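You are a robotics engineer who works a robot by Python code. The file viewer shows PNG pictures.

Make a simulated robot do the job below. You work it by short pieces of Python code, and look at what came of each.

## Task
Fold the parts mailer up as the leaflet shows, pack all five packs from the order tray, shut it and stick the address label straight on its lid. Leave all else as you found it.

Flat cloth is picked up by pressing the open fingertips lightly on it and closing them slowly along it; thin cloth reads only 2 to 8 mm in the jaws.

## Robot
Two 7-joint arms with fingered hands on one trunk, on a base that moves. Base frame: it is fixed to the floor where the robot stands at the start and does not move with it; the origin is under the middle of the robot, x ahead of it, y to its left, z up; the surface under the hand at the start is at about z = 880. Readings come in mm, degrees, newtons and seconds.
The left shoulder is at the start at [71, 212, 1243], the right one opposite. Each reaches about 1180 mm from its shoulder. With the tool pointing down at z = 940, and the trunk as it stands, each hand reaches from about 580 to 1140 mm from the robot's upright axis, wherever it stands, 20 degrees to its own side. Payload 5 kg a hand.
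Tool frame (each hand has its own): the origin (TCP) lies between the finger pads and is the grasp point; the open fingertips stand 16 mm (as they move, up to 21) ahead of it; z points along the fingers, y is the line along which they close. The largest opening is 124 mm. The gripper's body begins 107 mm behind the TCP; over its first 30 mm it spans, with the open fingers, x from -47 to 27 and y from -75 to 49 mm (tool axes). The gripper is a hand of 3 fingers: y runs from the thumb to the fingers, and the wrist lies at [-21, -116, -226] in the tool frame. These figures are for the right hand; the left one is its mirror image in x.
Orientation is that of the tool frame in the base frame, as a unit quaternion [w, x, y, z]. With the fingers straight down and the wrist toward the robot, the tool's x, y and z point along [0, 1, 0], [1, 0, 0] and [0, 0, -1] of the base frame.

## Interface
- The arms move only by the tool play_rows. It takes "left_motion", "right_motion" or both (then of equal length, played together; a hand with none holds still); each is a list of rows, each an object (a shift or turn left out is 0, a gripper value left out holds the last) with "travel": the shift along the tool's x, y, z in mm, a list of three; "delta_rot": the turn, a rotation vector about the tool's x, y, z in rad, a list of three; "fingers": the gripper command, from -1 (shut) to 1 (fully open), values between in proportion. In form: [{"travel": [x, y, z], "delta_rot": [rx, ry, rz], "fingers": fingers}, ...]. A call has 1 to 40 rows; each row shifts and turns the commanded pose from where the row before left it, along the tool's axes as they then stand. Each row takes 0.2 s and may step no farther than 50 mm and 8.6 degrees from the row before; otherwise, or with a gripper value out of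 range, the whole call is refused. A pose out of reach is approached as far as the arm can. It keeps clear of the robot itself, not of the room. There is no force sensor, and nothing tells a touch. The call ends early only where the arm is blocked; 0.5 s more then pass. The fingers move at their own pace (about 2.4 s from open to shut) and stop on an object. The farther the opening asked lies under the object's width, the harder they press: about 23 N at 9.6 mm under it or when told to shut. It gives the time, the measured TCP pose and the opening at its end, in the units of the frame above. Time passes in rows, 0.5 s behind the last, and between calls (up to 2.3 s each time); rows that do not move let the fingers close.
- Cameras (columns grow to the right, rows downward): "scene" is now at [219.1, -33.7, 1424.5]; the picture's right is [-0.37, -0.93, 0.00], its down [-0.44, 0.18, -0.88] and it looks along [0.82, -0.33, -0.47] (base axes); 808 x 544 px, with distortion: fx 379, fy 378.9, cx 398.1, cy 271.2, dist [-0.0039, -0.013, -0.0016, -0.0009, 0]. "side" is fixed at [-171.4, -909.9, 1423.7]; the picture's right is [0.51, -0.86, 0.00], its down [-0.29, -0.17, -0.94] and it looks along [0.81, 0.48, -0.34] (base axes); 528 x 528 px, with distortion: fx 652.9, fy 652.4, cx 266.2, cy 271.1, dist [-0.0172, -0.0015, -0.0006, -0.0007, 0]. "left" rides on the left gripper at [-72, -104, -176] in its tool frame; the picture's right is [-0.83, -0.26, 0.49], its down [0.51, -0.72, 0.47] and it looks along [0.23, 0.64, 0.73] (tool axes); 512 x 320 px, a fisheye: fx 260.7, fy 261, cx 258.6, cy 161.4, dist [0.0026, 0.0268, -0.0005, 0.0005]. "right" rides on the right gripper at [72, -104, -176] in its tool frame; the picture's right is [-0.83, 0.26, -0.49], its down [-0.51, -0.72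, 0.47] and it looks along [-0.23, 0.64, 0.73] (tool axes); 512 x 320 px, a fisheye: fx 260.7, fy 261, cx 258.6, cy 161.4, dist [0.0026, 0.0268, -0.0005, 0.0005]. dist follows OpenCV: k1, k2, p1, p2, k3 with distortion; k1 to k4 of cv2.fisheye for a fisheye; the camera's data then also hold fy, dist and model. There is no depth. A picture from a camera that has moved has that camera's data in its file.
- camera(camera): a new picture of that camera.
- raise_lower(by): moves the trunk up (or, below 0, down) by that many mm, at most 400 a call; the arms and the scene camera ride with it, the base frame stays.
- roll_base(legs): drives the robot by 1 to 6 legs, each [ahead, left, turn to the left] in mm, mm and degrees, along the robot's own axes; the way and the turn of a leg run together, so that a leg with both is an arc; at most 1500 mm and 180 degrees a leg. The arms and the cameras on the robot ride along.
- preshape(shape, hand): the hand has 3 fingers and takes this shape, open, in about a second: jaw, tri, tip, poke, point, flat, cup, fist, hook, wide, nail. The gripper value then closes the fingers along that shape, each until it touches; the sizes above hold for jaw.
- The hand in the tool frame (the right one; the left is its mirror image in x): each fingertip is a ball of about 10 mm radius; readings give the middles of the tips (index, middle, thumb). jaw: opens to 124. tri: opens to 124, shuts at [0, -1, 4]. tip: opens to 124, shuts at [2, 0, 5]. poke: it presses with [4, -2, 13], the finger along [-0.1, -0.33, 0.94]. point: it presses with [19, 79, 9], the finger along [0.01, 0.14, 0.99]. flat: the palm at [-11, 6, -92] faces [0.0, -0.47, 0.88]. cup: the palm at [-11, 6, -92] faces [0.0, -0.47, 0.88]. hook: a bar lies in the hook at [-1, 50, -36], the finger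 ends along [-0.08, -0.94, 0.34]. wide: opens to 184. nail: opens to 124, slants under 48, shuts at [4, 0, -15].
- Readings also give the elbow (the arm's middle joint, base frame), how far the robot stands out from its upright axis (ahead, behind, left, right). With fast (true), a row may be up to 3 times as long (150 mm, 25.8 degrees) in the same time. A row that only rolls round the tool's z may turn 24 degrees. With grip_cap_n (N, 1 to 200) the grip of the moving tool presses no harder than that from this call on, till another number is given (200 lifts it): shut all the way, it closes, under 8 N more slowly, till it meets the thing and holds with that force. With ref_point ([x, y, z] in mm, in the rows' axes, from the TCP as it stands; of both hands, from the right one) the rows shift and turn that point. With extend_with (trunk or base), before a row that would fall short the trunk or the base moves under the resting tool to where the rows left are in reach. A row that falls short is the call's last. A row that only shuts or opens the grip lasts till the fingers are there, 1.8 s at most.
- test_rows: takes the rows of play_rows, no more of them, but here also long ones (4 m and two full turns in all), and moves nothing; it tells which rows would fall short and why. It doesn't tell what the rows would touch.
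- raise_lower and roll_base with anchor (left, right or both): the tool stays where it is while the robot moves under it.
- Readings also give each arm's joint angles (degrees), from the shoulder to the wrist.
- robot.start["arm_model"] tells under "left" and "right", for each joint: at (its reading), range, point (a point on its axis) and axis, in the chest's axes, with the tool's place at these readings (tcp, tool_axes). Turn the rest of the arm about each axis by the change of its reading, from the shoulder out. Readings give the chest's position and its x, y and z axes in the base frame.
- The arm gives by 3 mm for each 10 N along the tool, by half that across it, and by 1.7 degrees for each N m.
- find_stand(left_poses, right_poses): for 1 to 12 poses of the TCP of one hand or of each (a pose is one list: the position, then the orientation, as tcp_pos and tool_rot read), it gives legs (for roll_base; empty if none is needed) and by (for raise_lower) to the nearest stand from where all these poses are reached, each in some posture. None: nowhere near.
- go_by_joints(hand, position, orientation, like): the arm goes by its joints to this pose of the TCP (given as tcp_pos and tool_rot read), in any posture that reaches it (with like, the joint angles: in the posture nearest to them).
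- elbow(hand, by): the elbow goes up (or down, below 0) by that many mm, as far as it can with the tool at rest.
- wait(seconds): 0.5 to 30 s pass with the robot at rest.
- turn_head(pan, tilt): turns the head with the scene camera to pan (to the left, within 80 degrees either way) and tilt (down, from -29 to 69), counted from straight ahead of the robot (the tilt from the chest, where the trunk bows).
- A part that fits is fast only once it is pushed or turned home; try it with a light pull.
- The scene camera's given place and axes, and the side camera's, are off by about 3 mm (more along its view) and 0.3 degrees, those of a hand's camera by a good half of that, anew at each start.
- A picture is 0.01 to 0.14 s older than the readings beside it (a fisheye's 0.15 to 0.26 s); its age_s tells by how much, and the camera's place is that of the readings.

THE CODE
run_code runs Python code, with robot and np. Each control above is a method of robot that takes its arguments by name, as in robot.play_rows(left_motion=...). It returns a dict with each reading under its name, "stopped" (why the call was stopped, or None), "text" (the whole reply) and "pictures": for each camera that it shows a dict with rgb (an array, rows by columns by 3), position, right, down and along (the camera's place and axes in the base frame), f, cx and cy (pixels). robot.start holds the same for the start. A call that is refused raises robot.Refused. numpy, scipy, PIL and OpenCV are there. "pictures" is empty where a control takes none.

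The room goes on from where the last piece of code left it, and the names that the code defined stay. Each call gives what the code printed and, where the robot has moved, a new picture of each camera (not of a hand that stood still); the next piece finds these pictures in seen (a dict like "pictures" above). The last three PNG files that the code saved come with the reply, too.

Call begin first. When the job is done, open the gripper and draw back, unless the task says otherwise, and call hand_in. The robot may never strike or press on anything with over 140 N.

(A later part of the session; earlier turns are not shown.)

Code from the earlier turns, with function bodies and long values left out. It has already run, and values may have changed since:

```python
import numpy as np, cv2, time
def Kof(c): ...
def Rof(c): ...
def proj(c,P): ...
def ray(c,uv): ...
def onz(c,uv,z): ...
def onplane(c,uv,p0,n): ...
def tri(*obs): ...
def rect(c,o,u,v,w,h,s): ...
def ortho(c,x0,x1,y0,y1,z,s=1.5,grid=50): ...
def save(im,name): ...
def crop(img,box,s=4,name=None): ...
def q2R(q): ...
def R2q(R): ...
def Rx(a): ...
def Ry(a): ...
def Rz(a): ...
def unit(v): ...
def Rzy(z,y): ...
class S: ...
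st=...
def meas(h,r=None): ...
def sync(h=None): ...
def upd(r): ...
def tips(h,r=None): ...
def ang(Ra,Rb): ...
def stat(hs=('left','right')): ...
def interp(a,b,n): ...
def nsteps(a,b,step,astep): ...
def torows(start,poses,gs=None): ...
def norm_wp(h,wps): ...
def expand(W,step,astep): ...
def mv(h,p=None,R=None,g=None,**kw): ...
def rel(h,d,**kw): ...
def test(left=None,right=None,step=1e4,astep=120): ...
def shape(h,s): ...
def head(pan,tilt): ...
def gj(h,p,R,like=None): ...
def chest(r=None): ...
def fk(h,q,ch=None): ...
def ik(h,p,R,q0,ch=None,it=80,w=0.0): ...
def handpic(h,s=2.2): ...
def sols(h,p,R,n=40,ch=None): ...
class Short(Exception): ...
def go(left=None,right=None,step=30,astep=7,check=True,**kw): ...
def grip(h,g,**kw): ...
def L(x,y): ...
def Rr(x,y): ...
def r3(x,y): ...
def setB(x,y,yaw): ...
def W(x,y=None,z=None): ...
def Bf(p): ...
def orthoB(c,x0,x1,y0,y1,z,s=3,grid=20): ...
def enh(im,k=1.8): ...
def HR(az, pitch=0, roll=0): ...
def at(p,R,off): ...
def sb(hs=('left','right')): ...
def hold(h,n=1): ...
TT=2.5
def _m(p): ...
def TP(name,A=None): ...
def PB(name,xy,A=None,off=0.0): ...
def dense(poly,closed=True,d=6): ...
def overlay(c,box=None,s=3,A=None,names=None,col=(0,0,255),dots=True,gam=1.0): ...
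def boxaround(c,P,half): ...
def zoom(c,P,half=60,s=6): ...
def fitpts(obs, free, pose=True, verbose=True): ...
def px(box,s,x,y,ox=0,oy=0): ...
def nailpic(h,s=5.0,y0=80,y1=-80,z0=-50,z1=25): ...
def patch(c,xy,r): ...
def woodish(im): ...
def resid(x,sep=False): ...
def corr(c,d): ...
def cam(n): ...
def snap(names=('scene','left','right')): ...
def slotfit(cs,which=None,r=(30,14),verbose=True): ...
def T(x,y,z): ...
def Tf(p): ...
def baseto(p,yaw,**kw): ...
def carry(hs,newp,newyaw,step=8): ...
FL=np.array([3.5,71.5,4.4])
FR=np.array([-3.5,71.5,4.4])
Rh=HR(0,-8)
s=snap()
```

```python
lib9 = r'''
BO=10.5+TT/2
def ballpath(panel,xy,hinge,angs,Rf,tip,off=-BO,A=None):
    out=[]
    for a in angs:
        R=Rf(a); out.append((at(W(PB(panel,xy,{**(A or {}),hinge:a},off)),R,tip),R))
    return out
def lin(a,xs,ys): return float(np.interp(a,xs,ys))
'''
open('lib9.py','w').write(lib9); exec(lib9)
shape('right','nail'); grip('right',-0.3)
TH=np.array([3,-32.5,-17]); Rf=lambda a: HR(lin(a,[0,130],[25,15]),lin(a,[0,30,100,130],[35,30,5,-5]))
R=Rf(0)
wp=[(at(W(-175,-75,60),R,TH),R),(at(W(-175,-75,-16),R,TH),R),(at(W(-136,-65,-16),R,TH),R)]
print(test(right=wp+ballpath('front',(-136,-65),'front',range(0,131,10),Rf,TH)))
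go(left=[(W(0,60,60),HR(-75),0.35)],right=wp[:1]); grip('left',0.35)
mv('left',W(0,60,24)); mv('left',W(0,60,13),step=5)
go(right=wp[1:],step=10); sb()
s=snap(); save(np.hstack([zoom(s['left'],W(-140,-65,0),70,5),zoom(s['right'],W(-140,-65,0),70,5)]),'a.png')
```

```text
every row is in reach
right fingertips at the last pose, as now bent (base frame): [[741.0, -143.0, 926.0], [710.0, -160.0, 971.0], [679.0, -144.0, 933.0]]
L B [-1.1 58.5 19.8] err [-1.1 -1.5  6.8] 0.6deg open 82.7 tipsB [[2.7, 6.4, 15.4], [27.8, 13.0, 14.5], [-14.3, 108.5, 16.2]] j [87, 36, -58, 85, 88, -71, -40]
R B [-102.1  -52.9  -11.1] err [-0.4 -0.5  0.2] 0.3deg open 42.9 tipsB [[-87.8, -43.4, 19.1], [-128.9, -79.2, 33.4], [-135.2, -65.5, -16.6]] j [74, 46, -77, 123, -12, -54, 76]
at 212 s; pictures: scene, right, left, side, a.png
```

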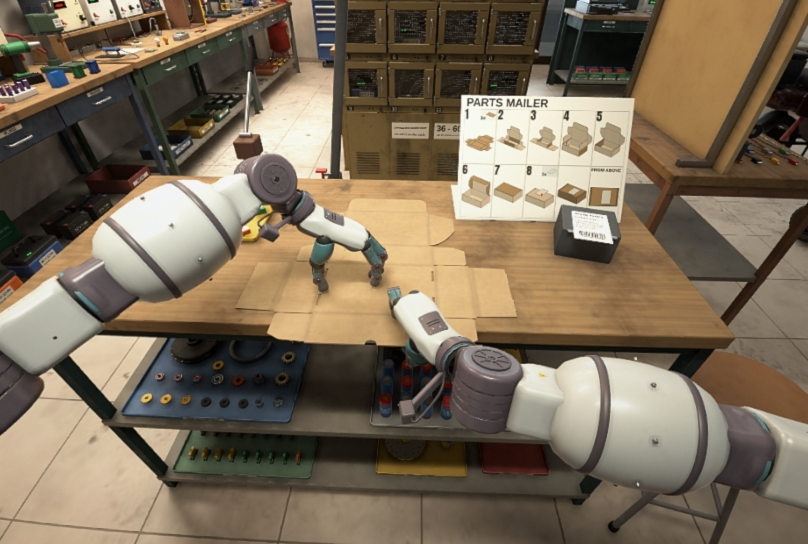

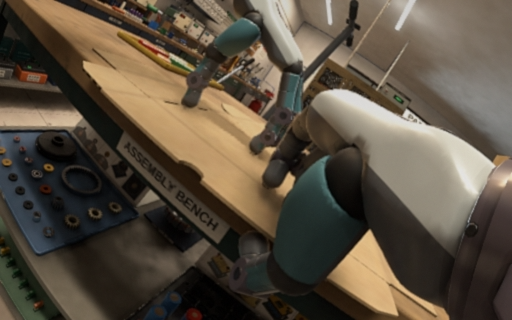

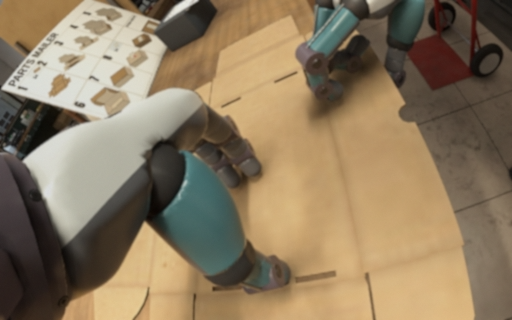

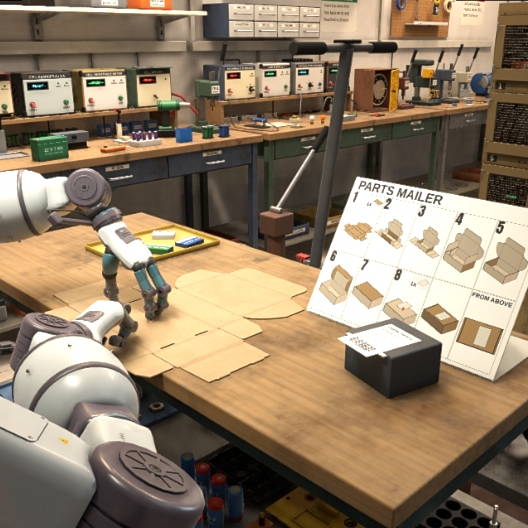

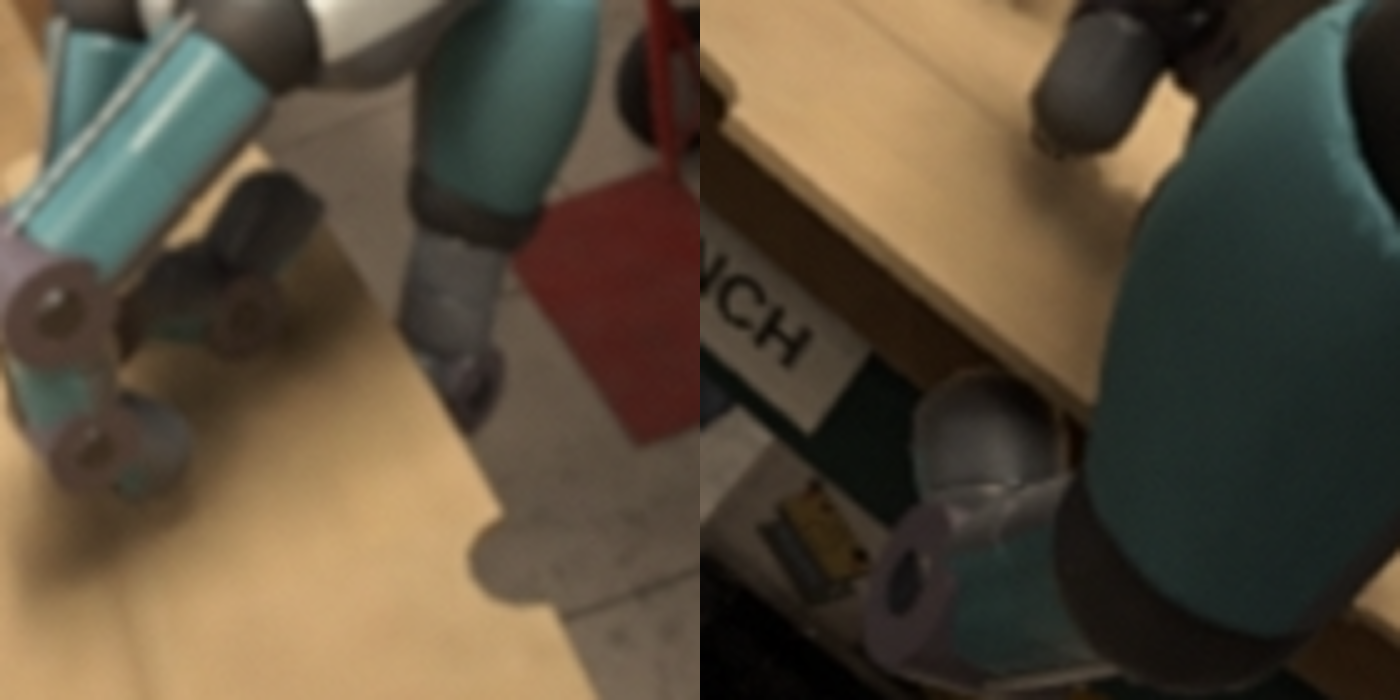

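```python
Rf=lambda a: HR(lin(a,[0,60,130],[25,10,0]),lin(a,[0,30,100,130],[35,30,5,-5]))
go(right=ballpath('front',(-136,-65),'front',range(0,51,5),Rf,TH),step=8); sb()
st.A['front']=50
s=snap(); save(np.hstack([overlay(s['left'],(200,0,512,320),3),overlay(s['right'],(0,0,312,320),3)]),'a.png')
```

```text
L B [ 0.4 59.5 21.2] err [ 0.4 -0.5  8.2] 0.5deg open 82.1 tipsB [[6.3, 8.2, 17.0], [29.4, 14.0, 15.8], [-12.9, 109.4, 17.7]] j [87, 36, -58, 85, 88, -71, -40]
R B [-89.1 -59.   34.9] err [-1.6  1.  -1.3] 0.3deg open 43.9 tipsB [[-67.4, -51.6, 61.1], [-111.3, -77.2, 85.6], [-125.4, -64.0, 38.1]] j [82, 40, -74, 124, 8, -76, 72]
at 214 s; pictures: scene, right, left, side, a.png
```

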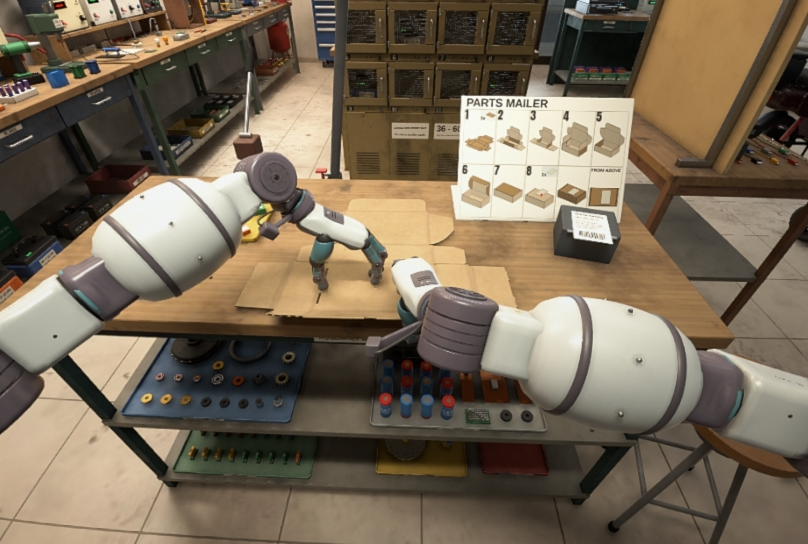

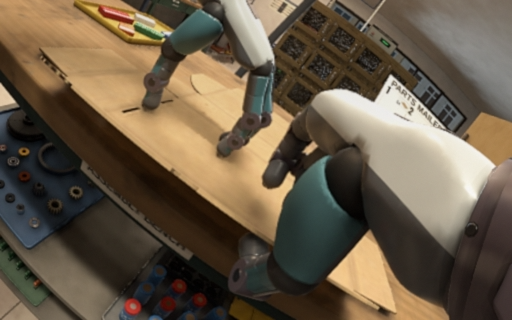

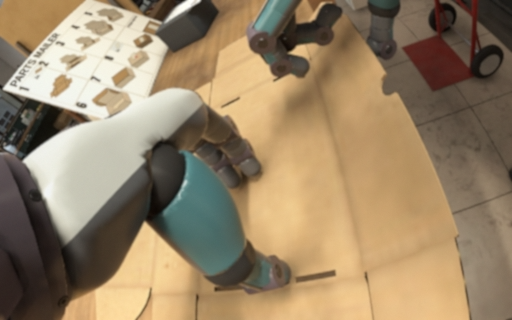

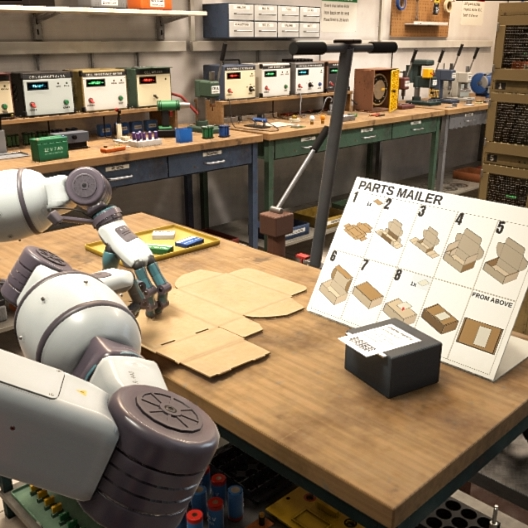

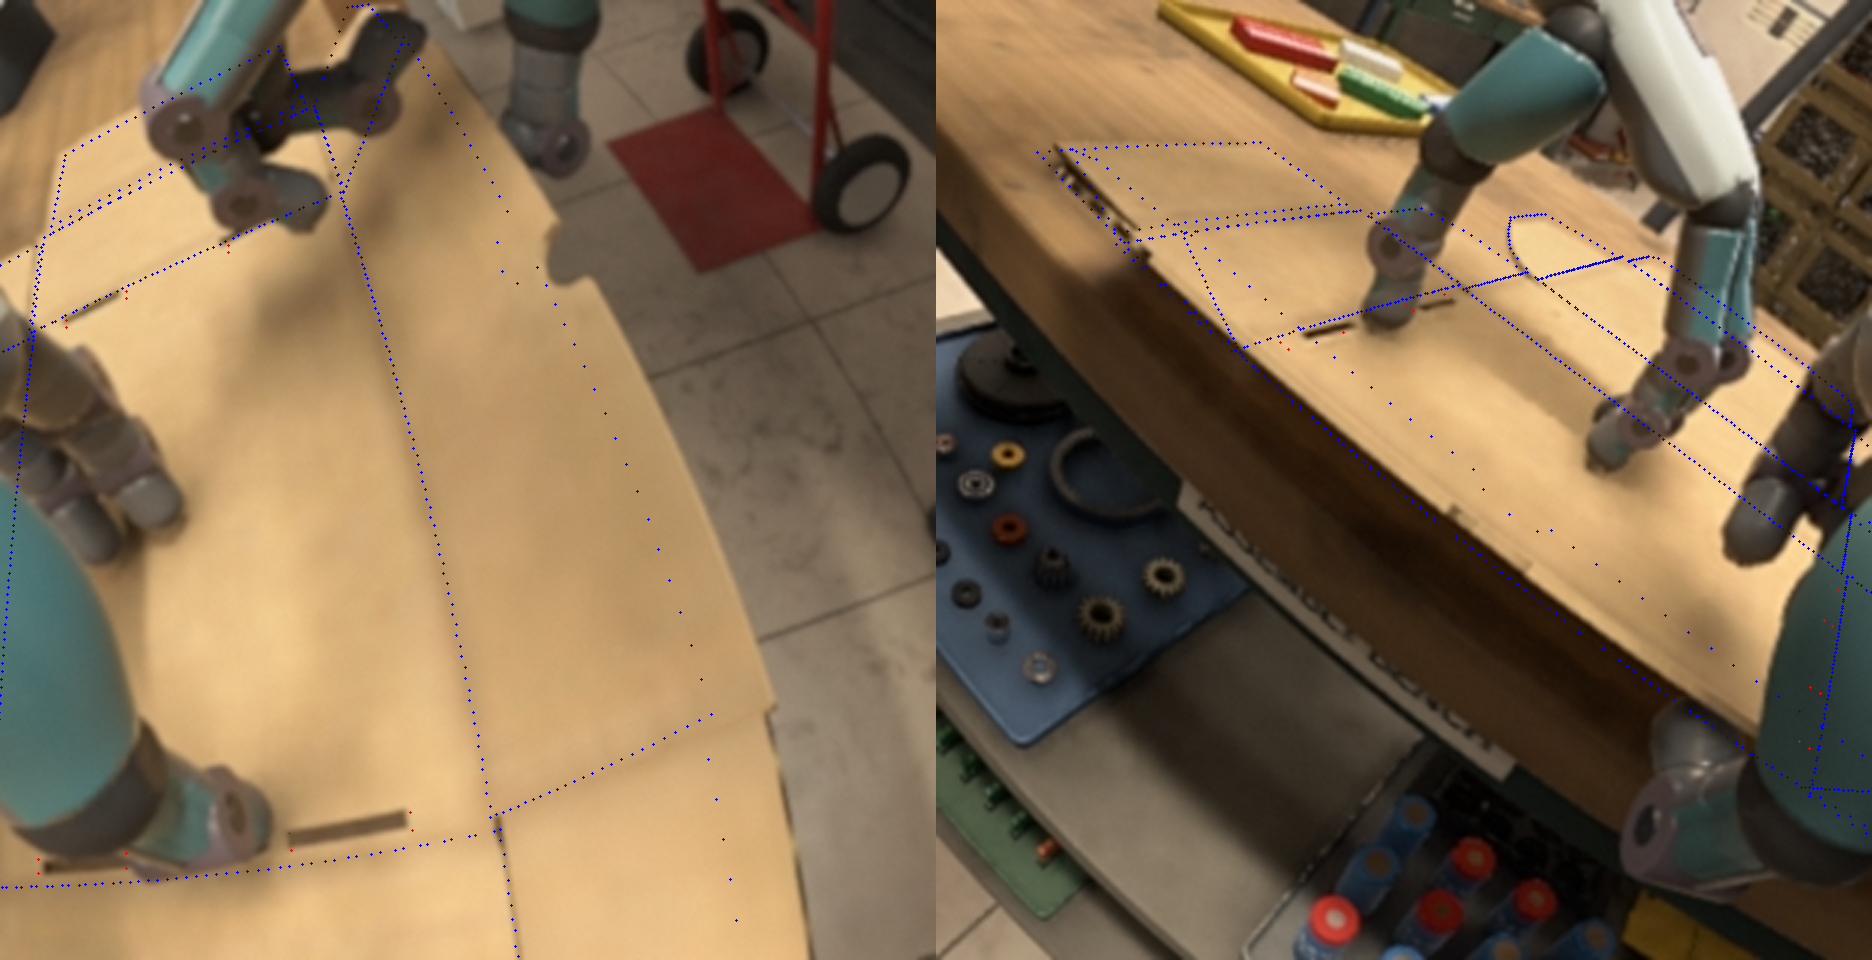

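```python
go(right=ballpath('front',(-136,-65),'front',range(55,106,5),Rf,TH),step=8); sb()
st.A['front']=105
s1=snap(); 
go(right=ballpath('front',(-136,-65),'front',range(100,39,-10),Rf,TH),step=10); sb()
s=snap()
save(np.hstack([overlay(s1['left'],(200,0,512,320),3),overlay(s['left'],(200,0,512,320),3,A={'front':70})]),'a.png')
```

```text
L B [-0.4 58.8 18.1] err [-0.4 -1.2  5.1] 0.5deg open 81.8 tipsB [[5.6, 7.6, 13.9], [28.7, 13.4, 12.7], [-13.6, 108.7, 13.9]] j [87, 36, -58, 85, 88, -70, -40]
R B [-39.3 -64.4  49.2] err [-0.4  1.5  2.5] 0.4deg open 42.8 tipsB [[-9.4, -59.8, 66.2], [-45.7, -77.3, 105.6], [-71.3, -63.3, 64.4]] j [89, 33, -69, 111, 32, -87, 66]
L B [-0.2 58.8 18.1] err [-0.2 -1.2  5.1] 0.5deg open 81.8 tipsB [[5.7, 7.5, 13.9], [28.8, 13.4, 12.7], [-13.4, 108.6, 13.9]] j [87, 36, -58, 85, 88, -70, -40]
R B [-93.5 -57.7  29.5] err [-0.   0.8 -0.2] 0.3deg open 43.4 tipsB [[-73.6, -49.6, 56.9], [-117.6, -77.1, 78.8], [-128.4, -64.2, 28.9]] j [81, 41, -75, 125, 3, -72, 73]
at 219 s; pictures: scene, right, left, side, a.png
```

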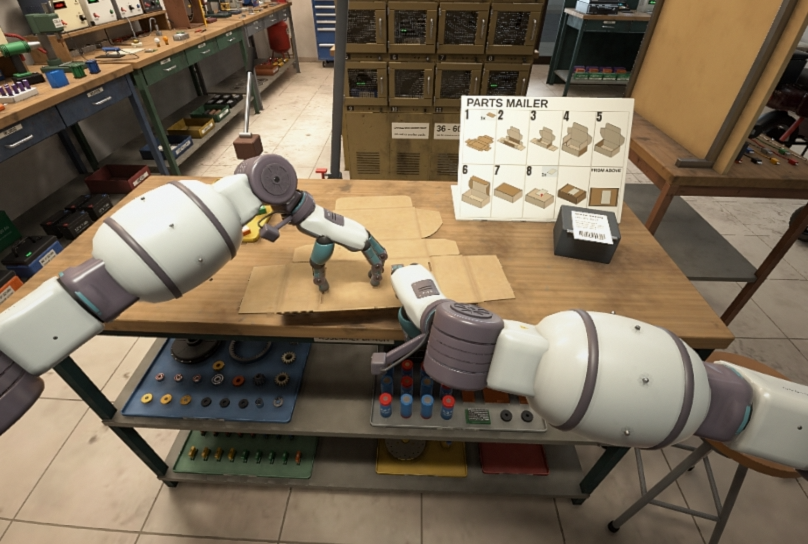

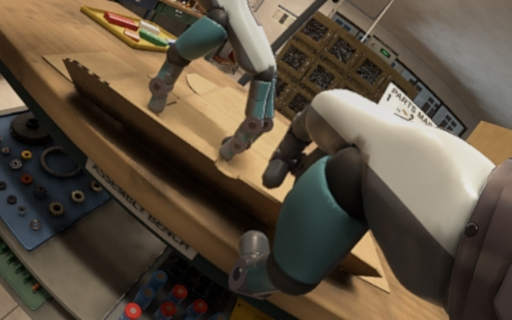

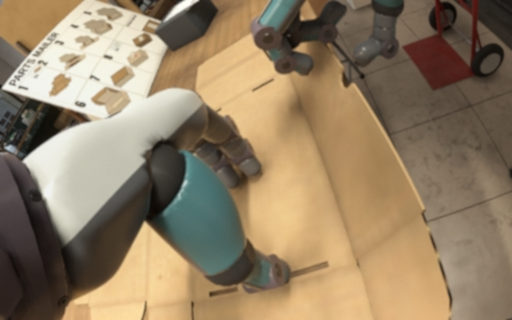

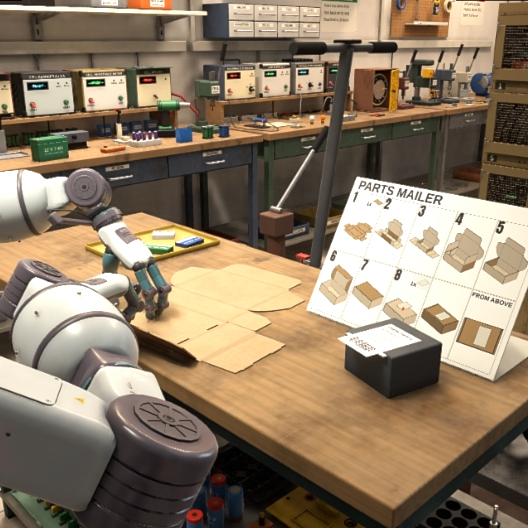

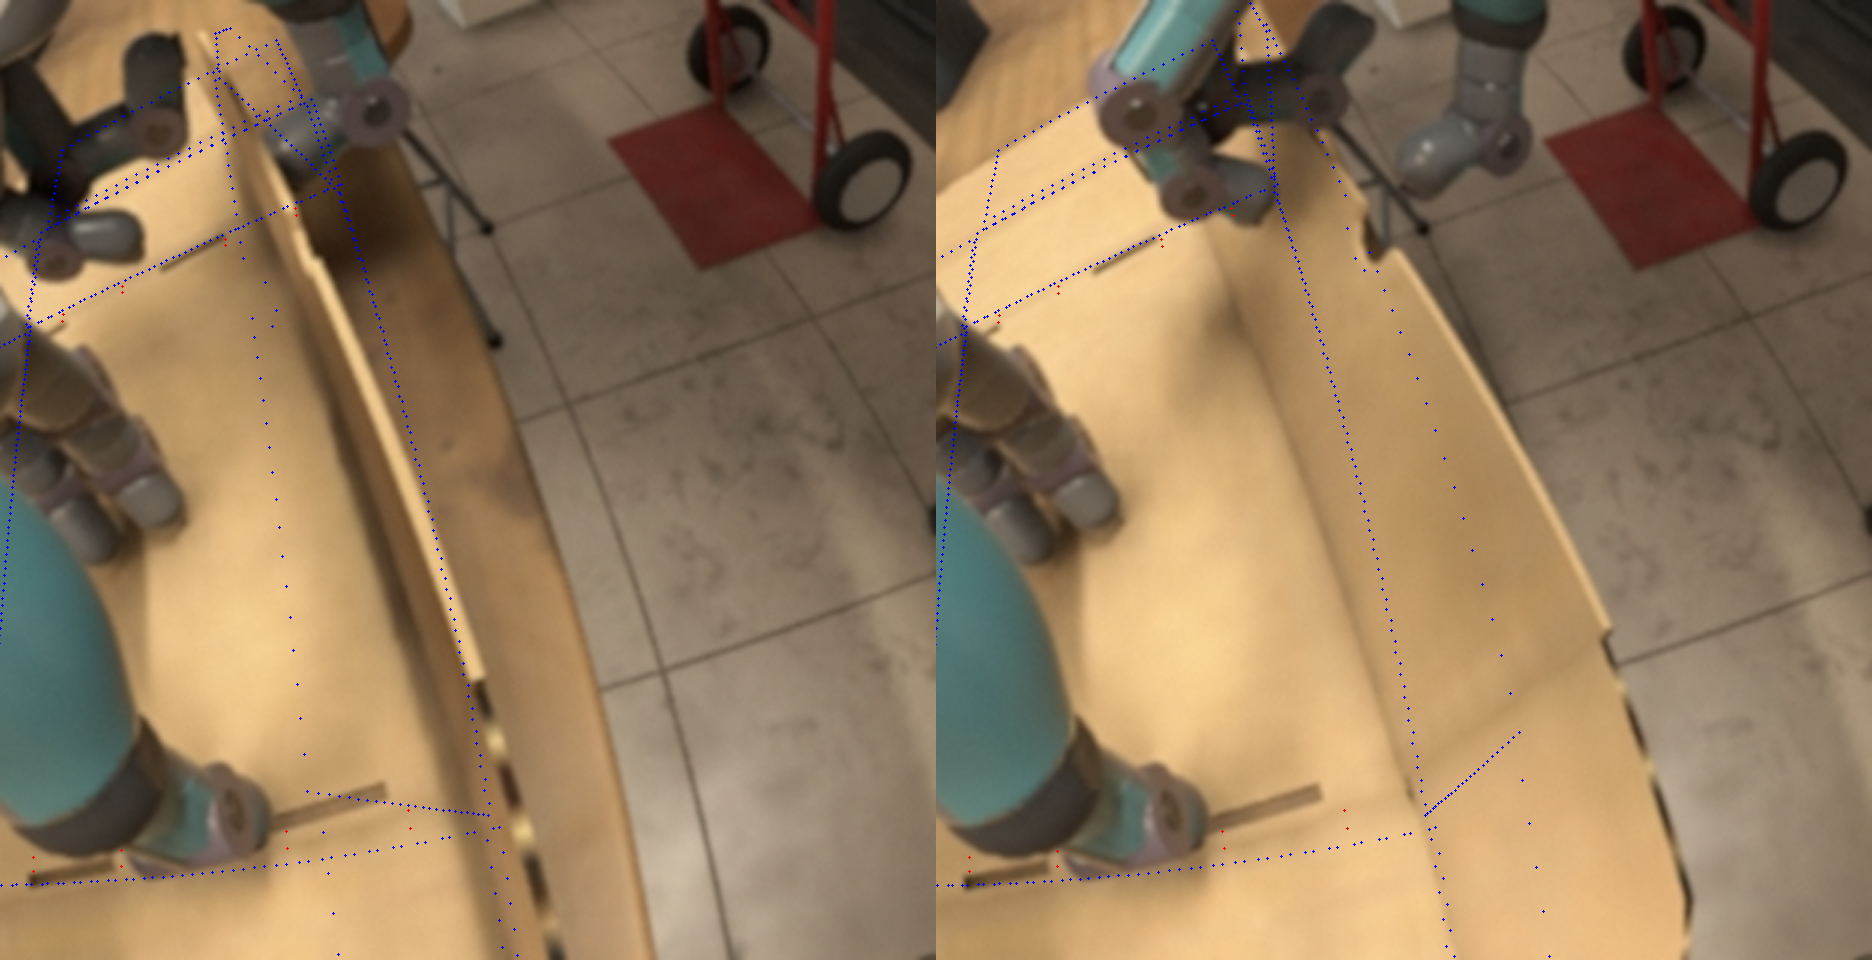

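```python
b=(200,0); c=s['left']
fitpts([(c,px(b,3,1320,792,936),'base',(-57,114.2)),(c,px(b,3,965,884,936),'base',(57,114.2)),(c,px(b,3,1095,270,936),'base',(-25,-114.2)),(c,px(b,3,1608,632,936),'front',(-150,117)),(c,px(b,3,1393,250,936),'front',(-150,11))],['front'])
a_rel=st.A['front']
c=s1['left']; fitpts([(c,px(b,3,477,678),'front',(-150,117)),(c,px(b,3,315,260),'front',(-150,11))],['front'],pose=False)
st.A['front']=a_rel
save(np.hstack([overlay(s['left'],(200,0,512,320),3),overlay(s['right'],(0,0,312,320),3)]),'a.png'); print(Tf(st.Bp))
```

```text
B [759.  -99.2] -8.38 {'front': 47.5} res [[0.6, 0.7], [-2.0, 0.1], [-0.1, 0.3], [-0.4, -0.2], [0.6, -1.4]]
B [759.  -99.2] -8.38 {'front': 77.1} res [[0.4, 0.5], [-0.7, -1.2]]
[123.4  27.6   0. ]
at 219 s; pictures: a.png
```

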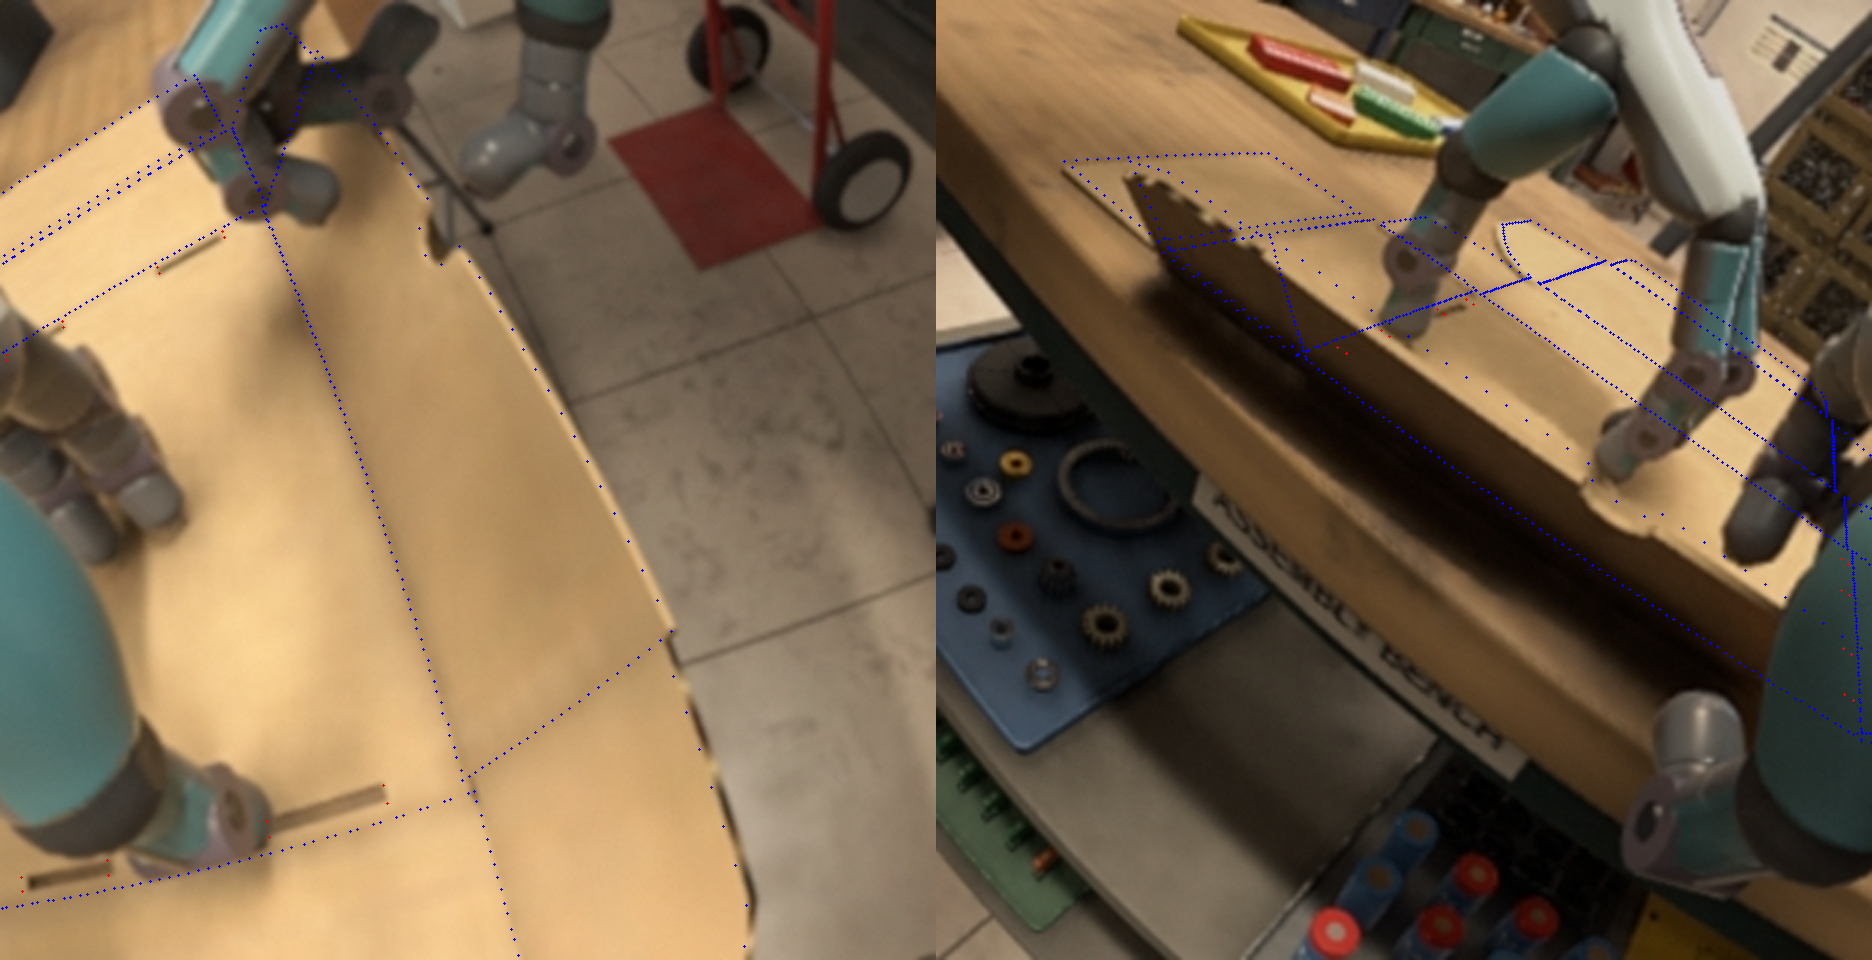

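```python
st.A['front']=44
rel('right',[0,0,70],step=15); mv('right',W(-190,-80,130),HR(15,20))
shape('right','point'); hold('right',4); print(st.last['right_fingertips'])
rel('left',[0,0,25]); mv('left',W(32,0,45),HR(-88),g=1); grip('left',1)
s=snap(); slotfit([s['left']]); 
mv('left',W(32,0,24),HR(-88)); mv('left',W(32,0,9),step=5); sb()
s=snap(); save(np.hstack([overlay(s['left'],(200,0,512,320),3),overlay(s['right'],(0,0,312,320),3)]),'a.png')
```

```text
[[18.2, 76.9, 0.1], [-13.3, -9.1, -68.8], [22.9, 37.0, -33.5]]
too few slots [[ -38.8 -115.2]]
L B [31.6 -1.  17.5] err [-0.4 -1.   8.5] 1.1deg open 116.4 tipsB [[25.2, -73.1, 14.5], [48.6, -71.8, 15.2], [28.9, 71.1, 14.6]] j [91, 26, -58, 71, 90, -73, -50]
R B [-190.1  -79.5  129.1] err [-0.1  0.5 -0.9] 0.3deg open 119.1 tipsB [[-125.0, -42.9, 155.1], [-217.5, -100.5, 190.7], [-173.5, -51.1, 173.1]] j [89, 51, -70, 138, 26, -75, 65]
at 229 s; pictures: scene, right, left, side, a.png
```

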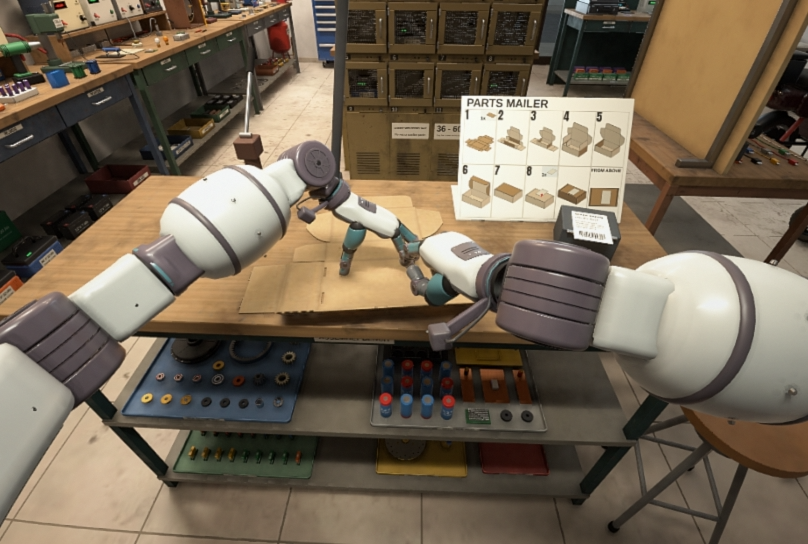

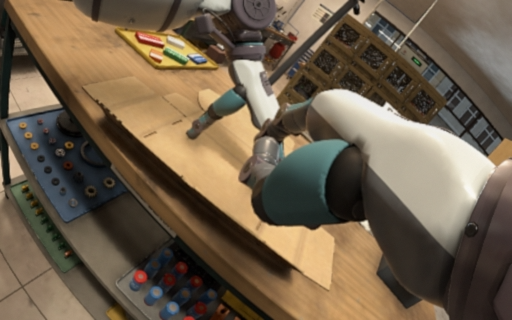

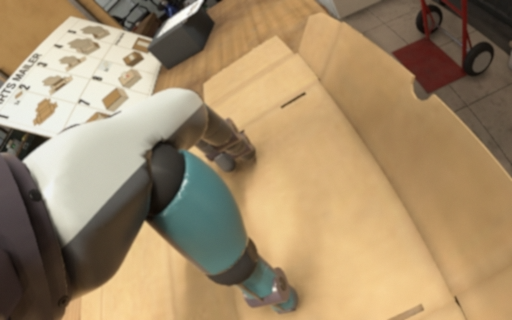

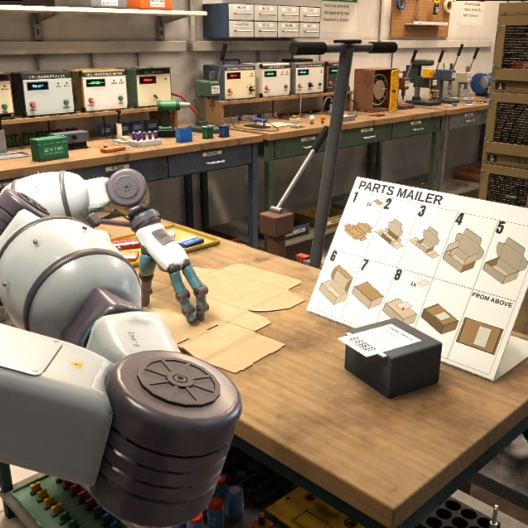

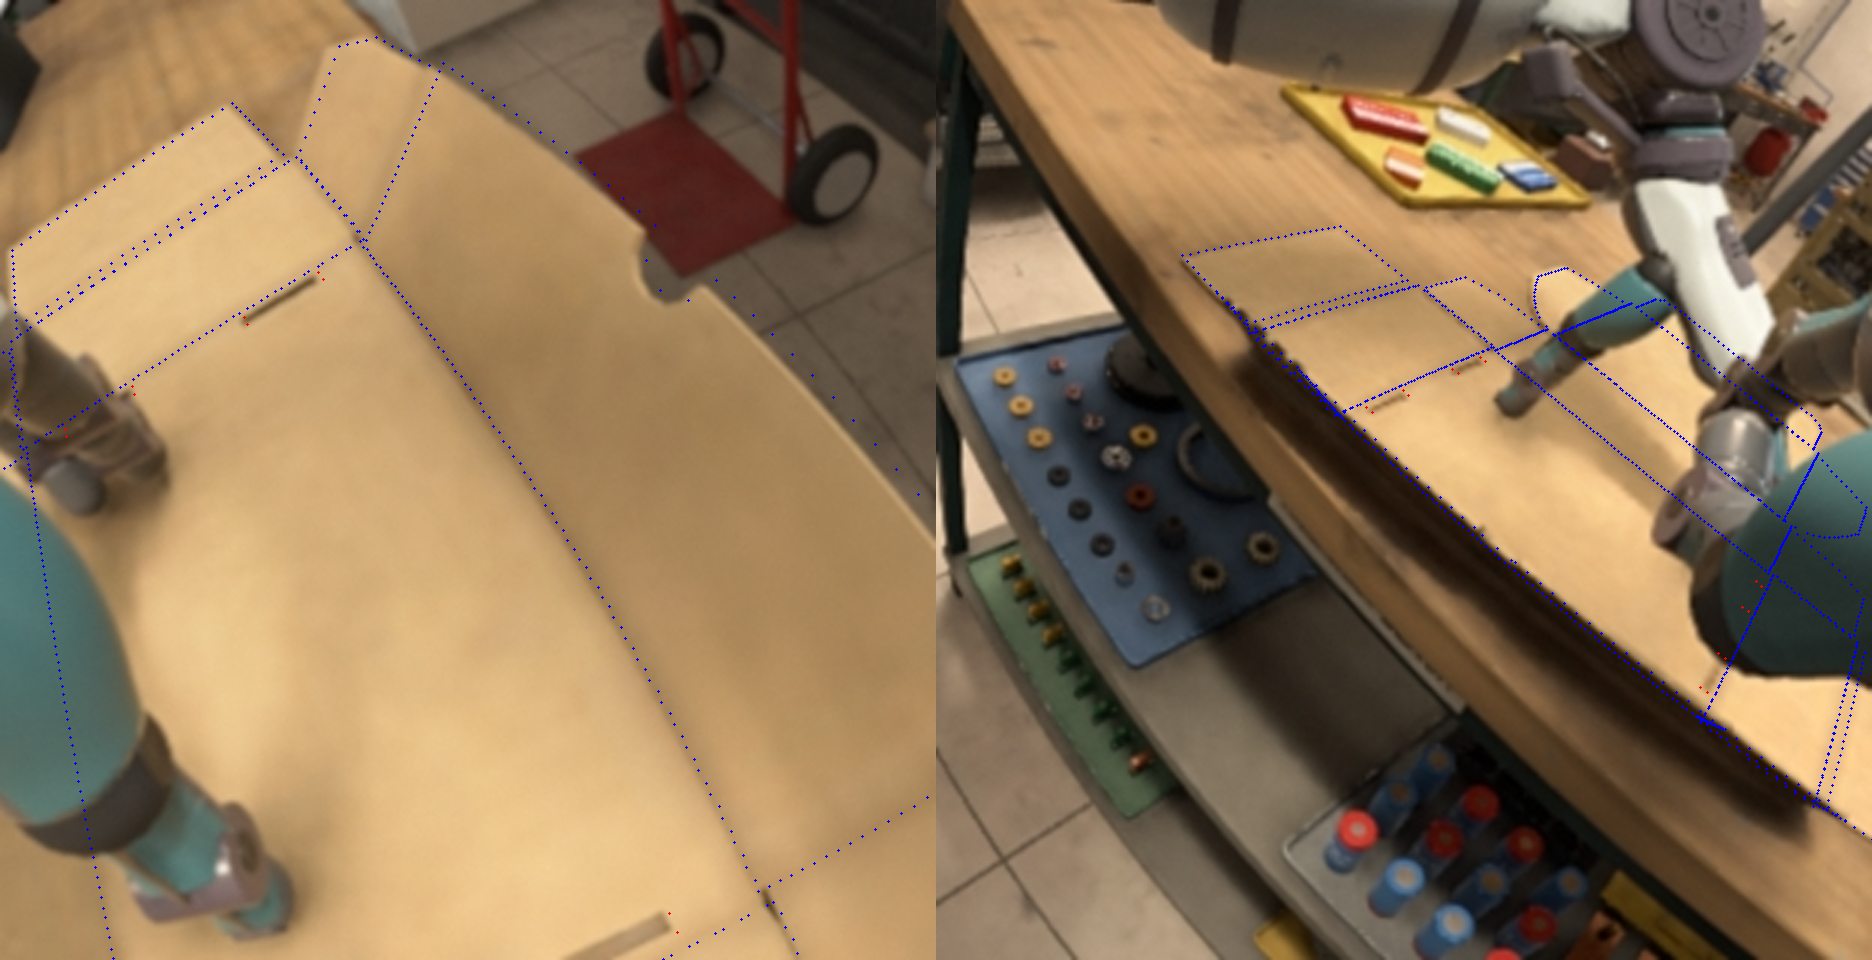

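```python
st.A['front']=47
PT=np.array([18.4,77.5,0.0]); Rf=lambda a: HR(15,lin(a,[35,70,130],[42,35,18]))
wp=ballpath('front',(-134,-24),'front',range(30,126,5),Rf,PT)
R=Rf(30); pre=[(at(W(-165,-30,90),R,PT),R),(at(W(-160,-26,28),R,PT),R)]
go(right=pre,step=20); go(right=wp,step=8); sb()
s1=snap()
go(right=ballpath('front',(-134,-24),'front',range(120,59,-10),Rf,PT),step=10); sb()
s=snap()
save(np.hstack([overlay(s1['left'],(200,0,512,320),3,A={'front':120}),overlay(s['left'],(200,0,512,320),3,A={'front':85})]),'a.png')
```

```text
L B [32.8 -0.5 17.1] err [ 0.8 -0.5  8.1] 1.4deg open 113.9 tipsB [[26.7, -72.5, 14.4], [51.8, -71.8, 13.7], [28.9, 66.4, 12.6]] j [91, 26, -58, 71, 90, -73, -50]
R B [-120.1  -59.7   31.5] err [-1.1  1.   2.2] 0.5deg open 0.2 tipsB [[-53.6, -21.7, 57.5], [-147.2, -80.6, 93.3], [-103.5, -31.1, 75.4]] j [86, 45, -76, 124, 18, -65, 65]
L B [32.2 -2.3 15.2] err [ 0.2 -2.3  6.2] 1.4deg open 111.5 tipsB [[26.1, -74.3, 12.5], [50.2, -73.8, 11.2], [29.3, 64.7, 12.1]] j [91, 26, -58, 71, 90, -73, -50]
R B [-170.   -57.1   -1. ] err [0.4 0.7 0.5] 0.4deg open 0.2 tipsB [[-115.3, -21.5, 45.5], [-213.6, -82.4, 48.6], [-167.0, -32.2, 47.9]] j [71, 49, -77, 130, -18, -60, 78]
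at 242 s; pictures: scene, right, left, side, a.png
```

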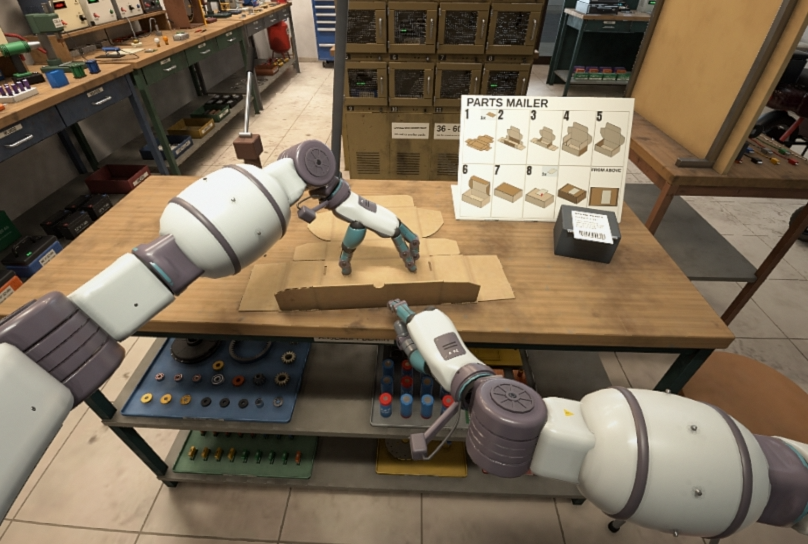

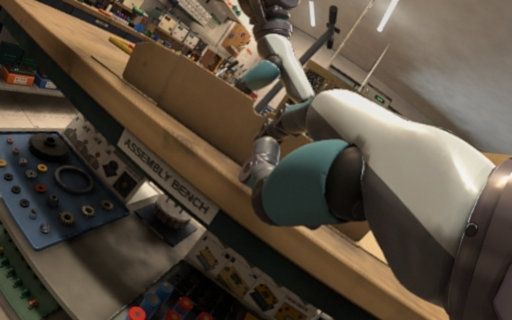

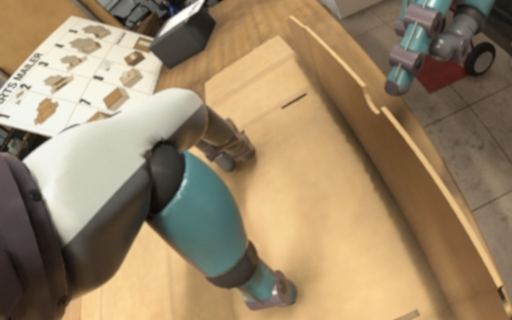

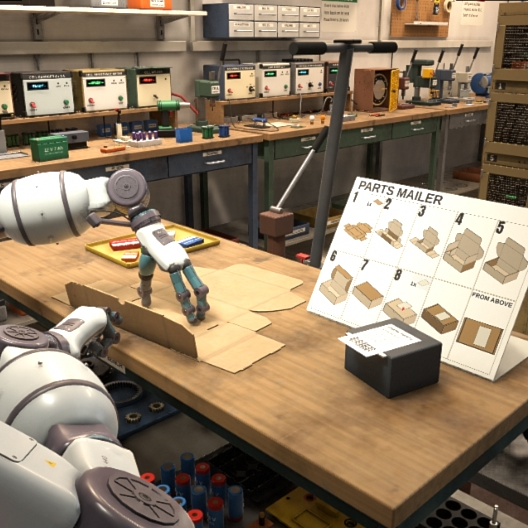

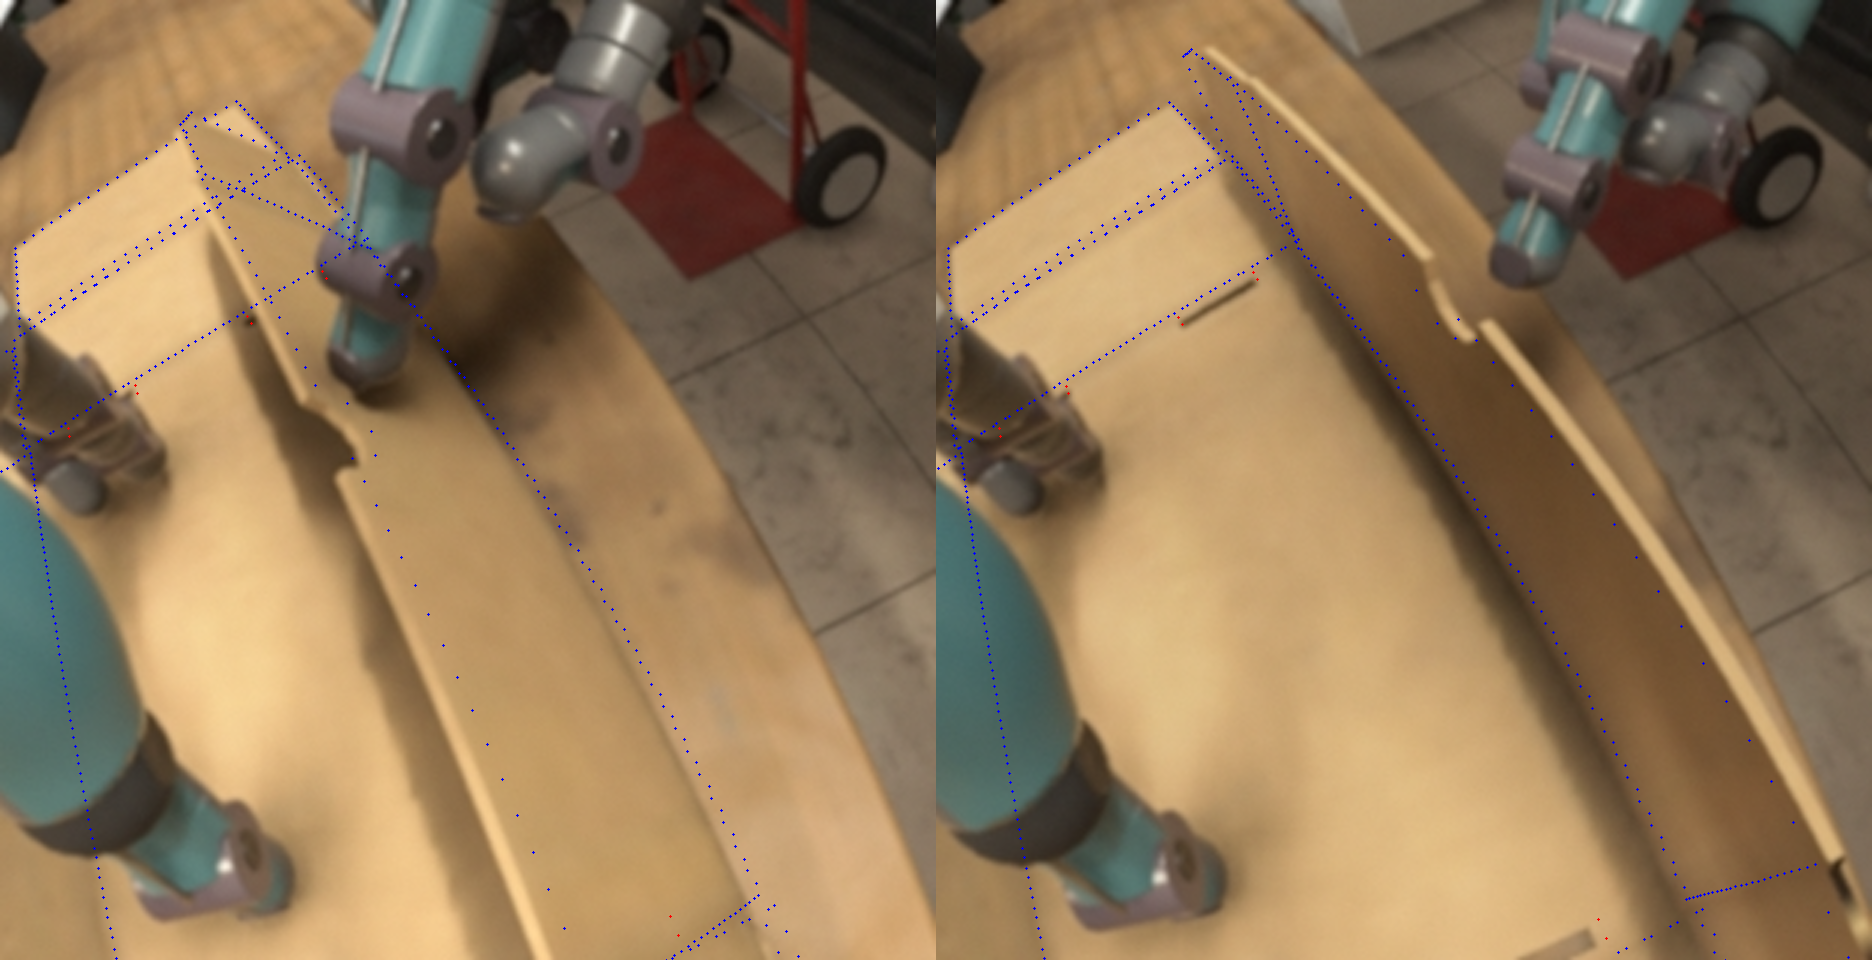

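```python
b=(200,0); c=s['left']
fitpts([(c,px(b,3,1255,281,936),'base',(-57,-114.2)),(c,px(b,3,1183,324,936),'base',(-25,-114.2)),(c,px(b,3,1593,937,936),'base',(-57,114.2)),(c,px(b,3,1836,858,936),'front',(-150,117)),(c,px(b,3,1486,323,936),'front',(-150,11)),(c,px(b,3,1428,260,936),'front',(-150,-11)),(c,px(b,3,1254,79,936),'front',(-150,-117))],['front'])
a_rel=st.A['front']
c=s1['left']; fitpts([(c,px(b,3,341,480),'front',(-150,11)),(c,px(b,3,302,400),'front',(-150,-11))],['front'],pose=False)
st.A['front']=a_rel
upd(robot.wait(seconds=20)); s2=snap()
save(np.hstack([overlay(s['left'],(280,0,512,320),3),overlay(s2['left'],(280,0,512,320),3)]),'a.png')
```

```text
B [760.7 -98.6] -9.0 {'front': 80.2} res [[0.5, -0.5], [-0.7, -0.1], [-0.3, 1.0], [1.5, 1.7], [-0.9, -2.4], [-0.3, -3.0], [-1.7, -2.5]]
B [760.7 -98.6] -9.0 {'front': 122.4} res [[-0.9, -1.2], [0.5, 0.7]]
at 264 s; pictures: scene, side, a.png
```

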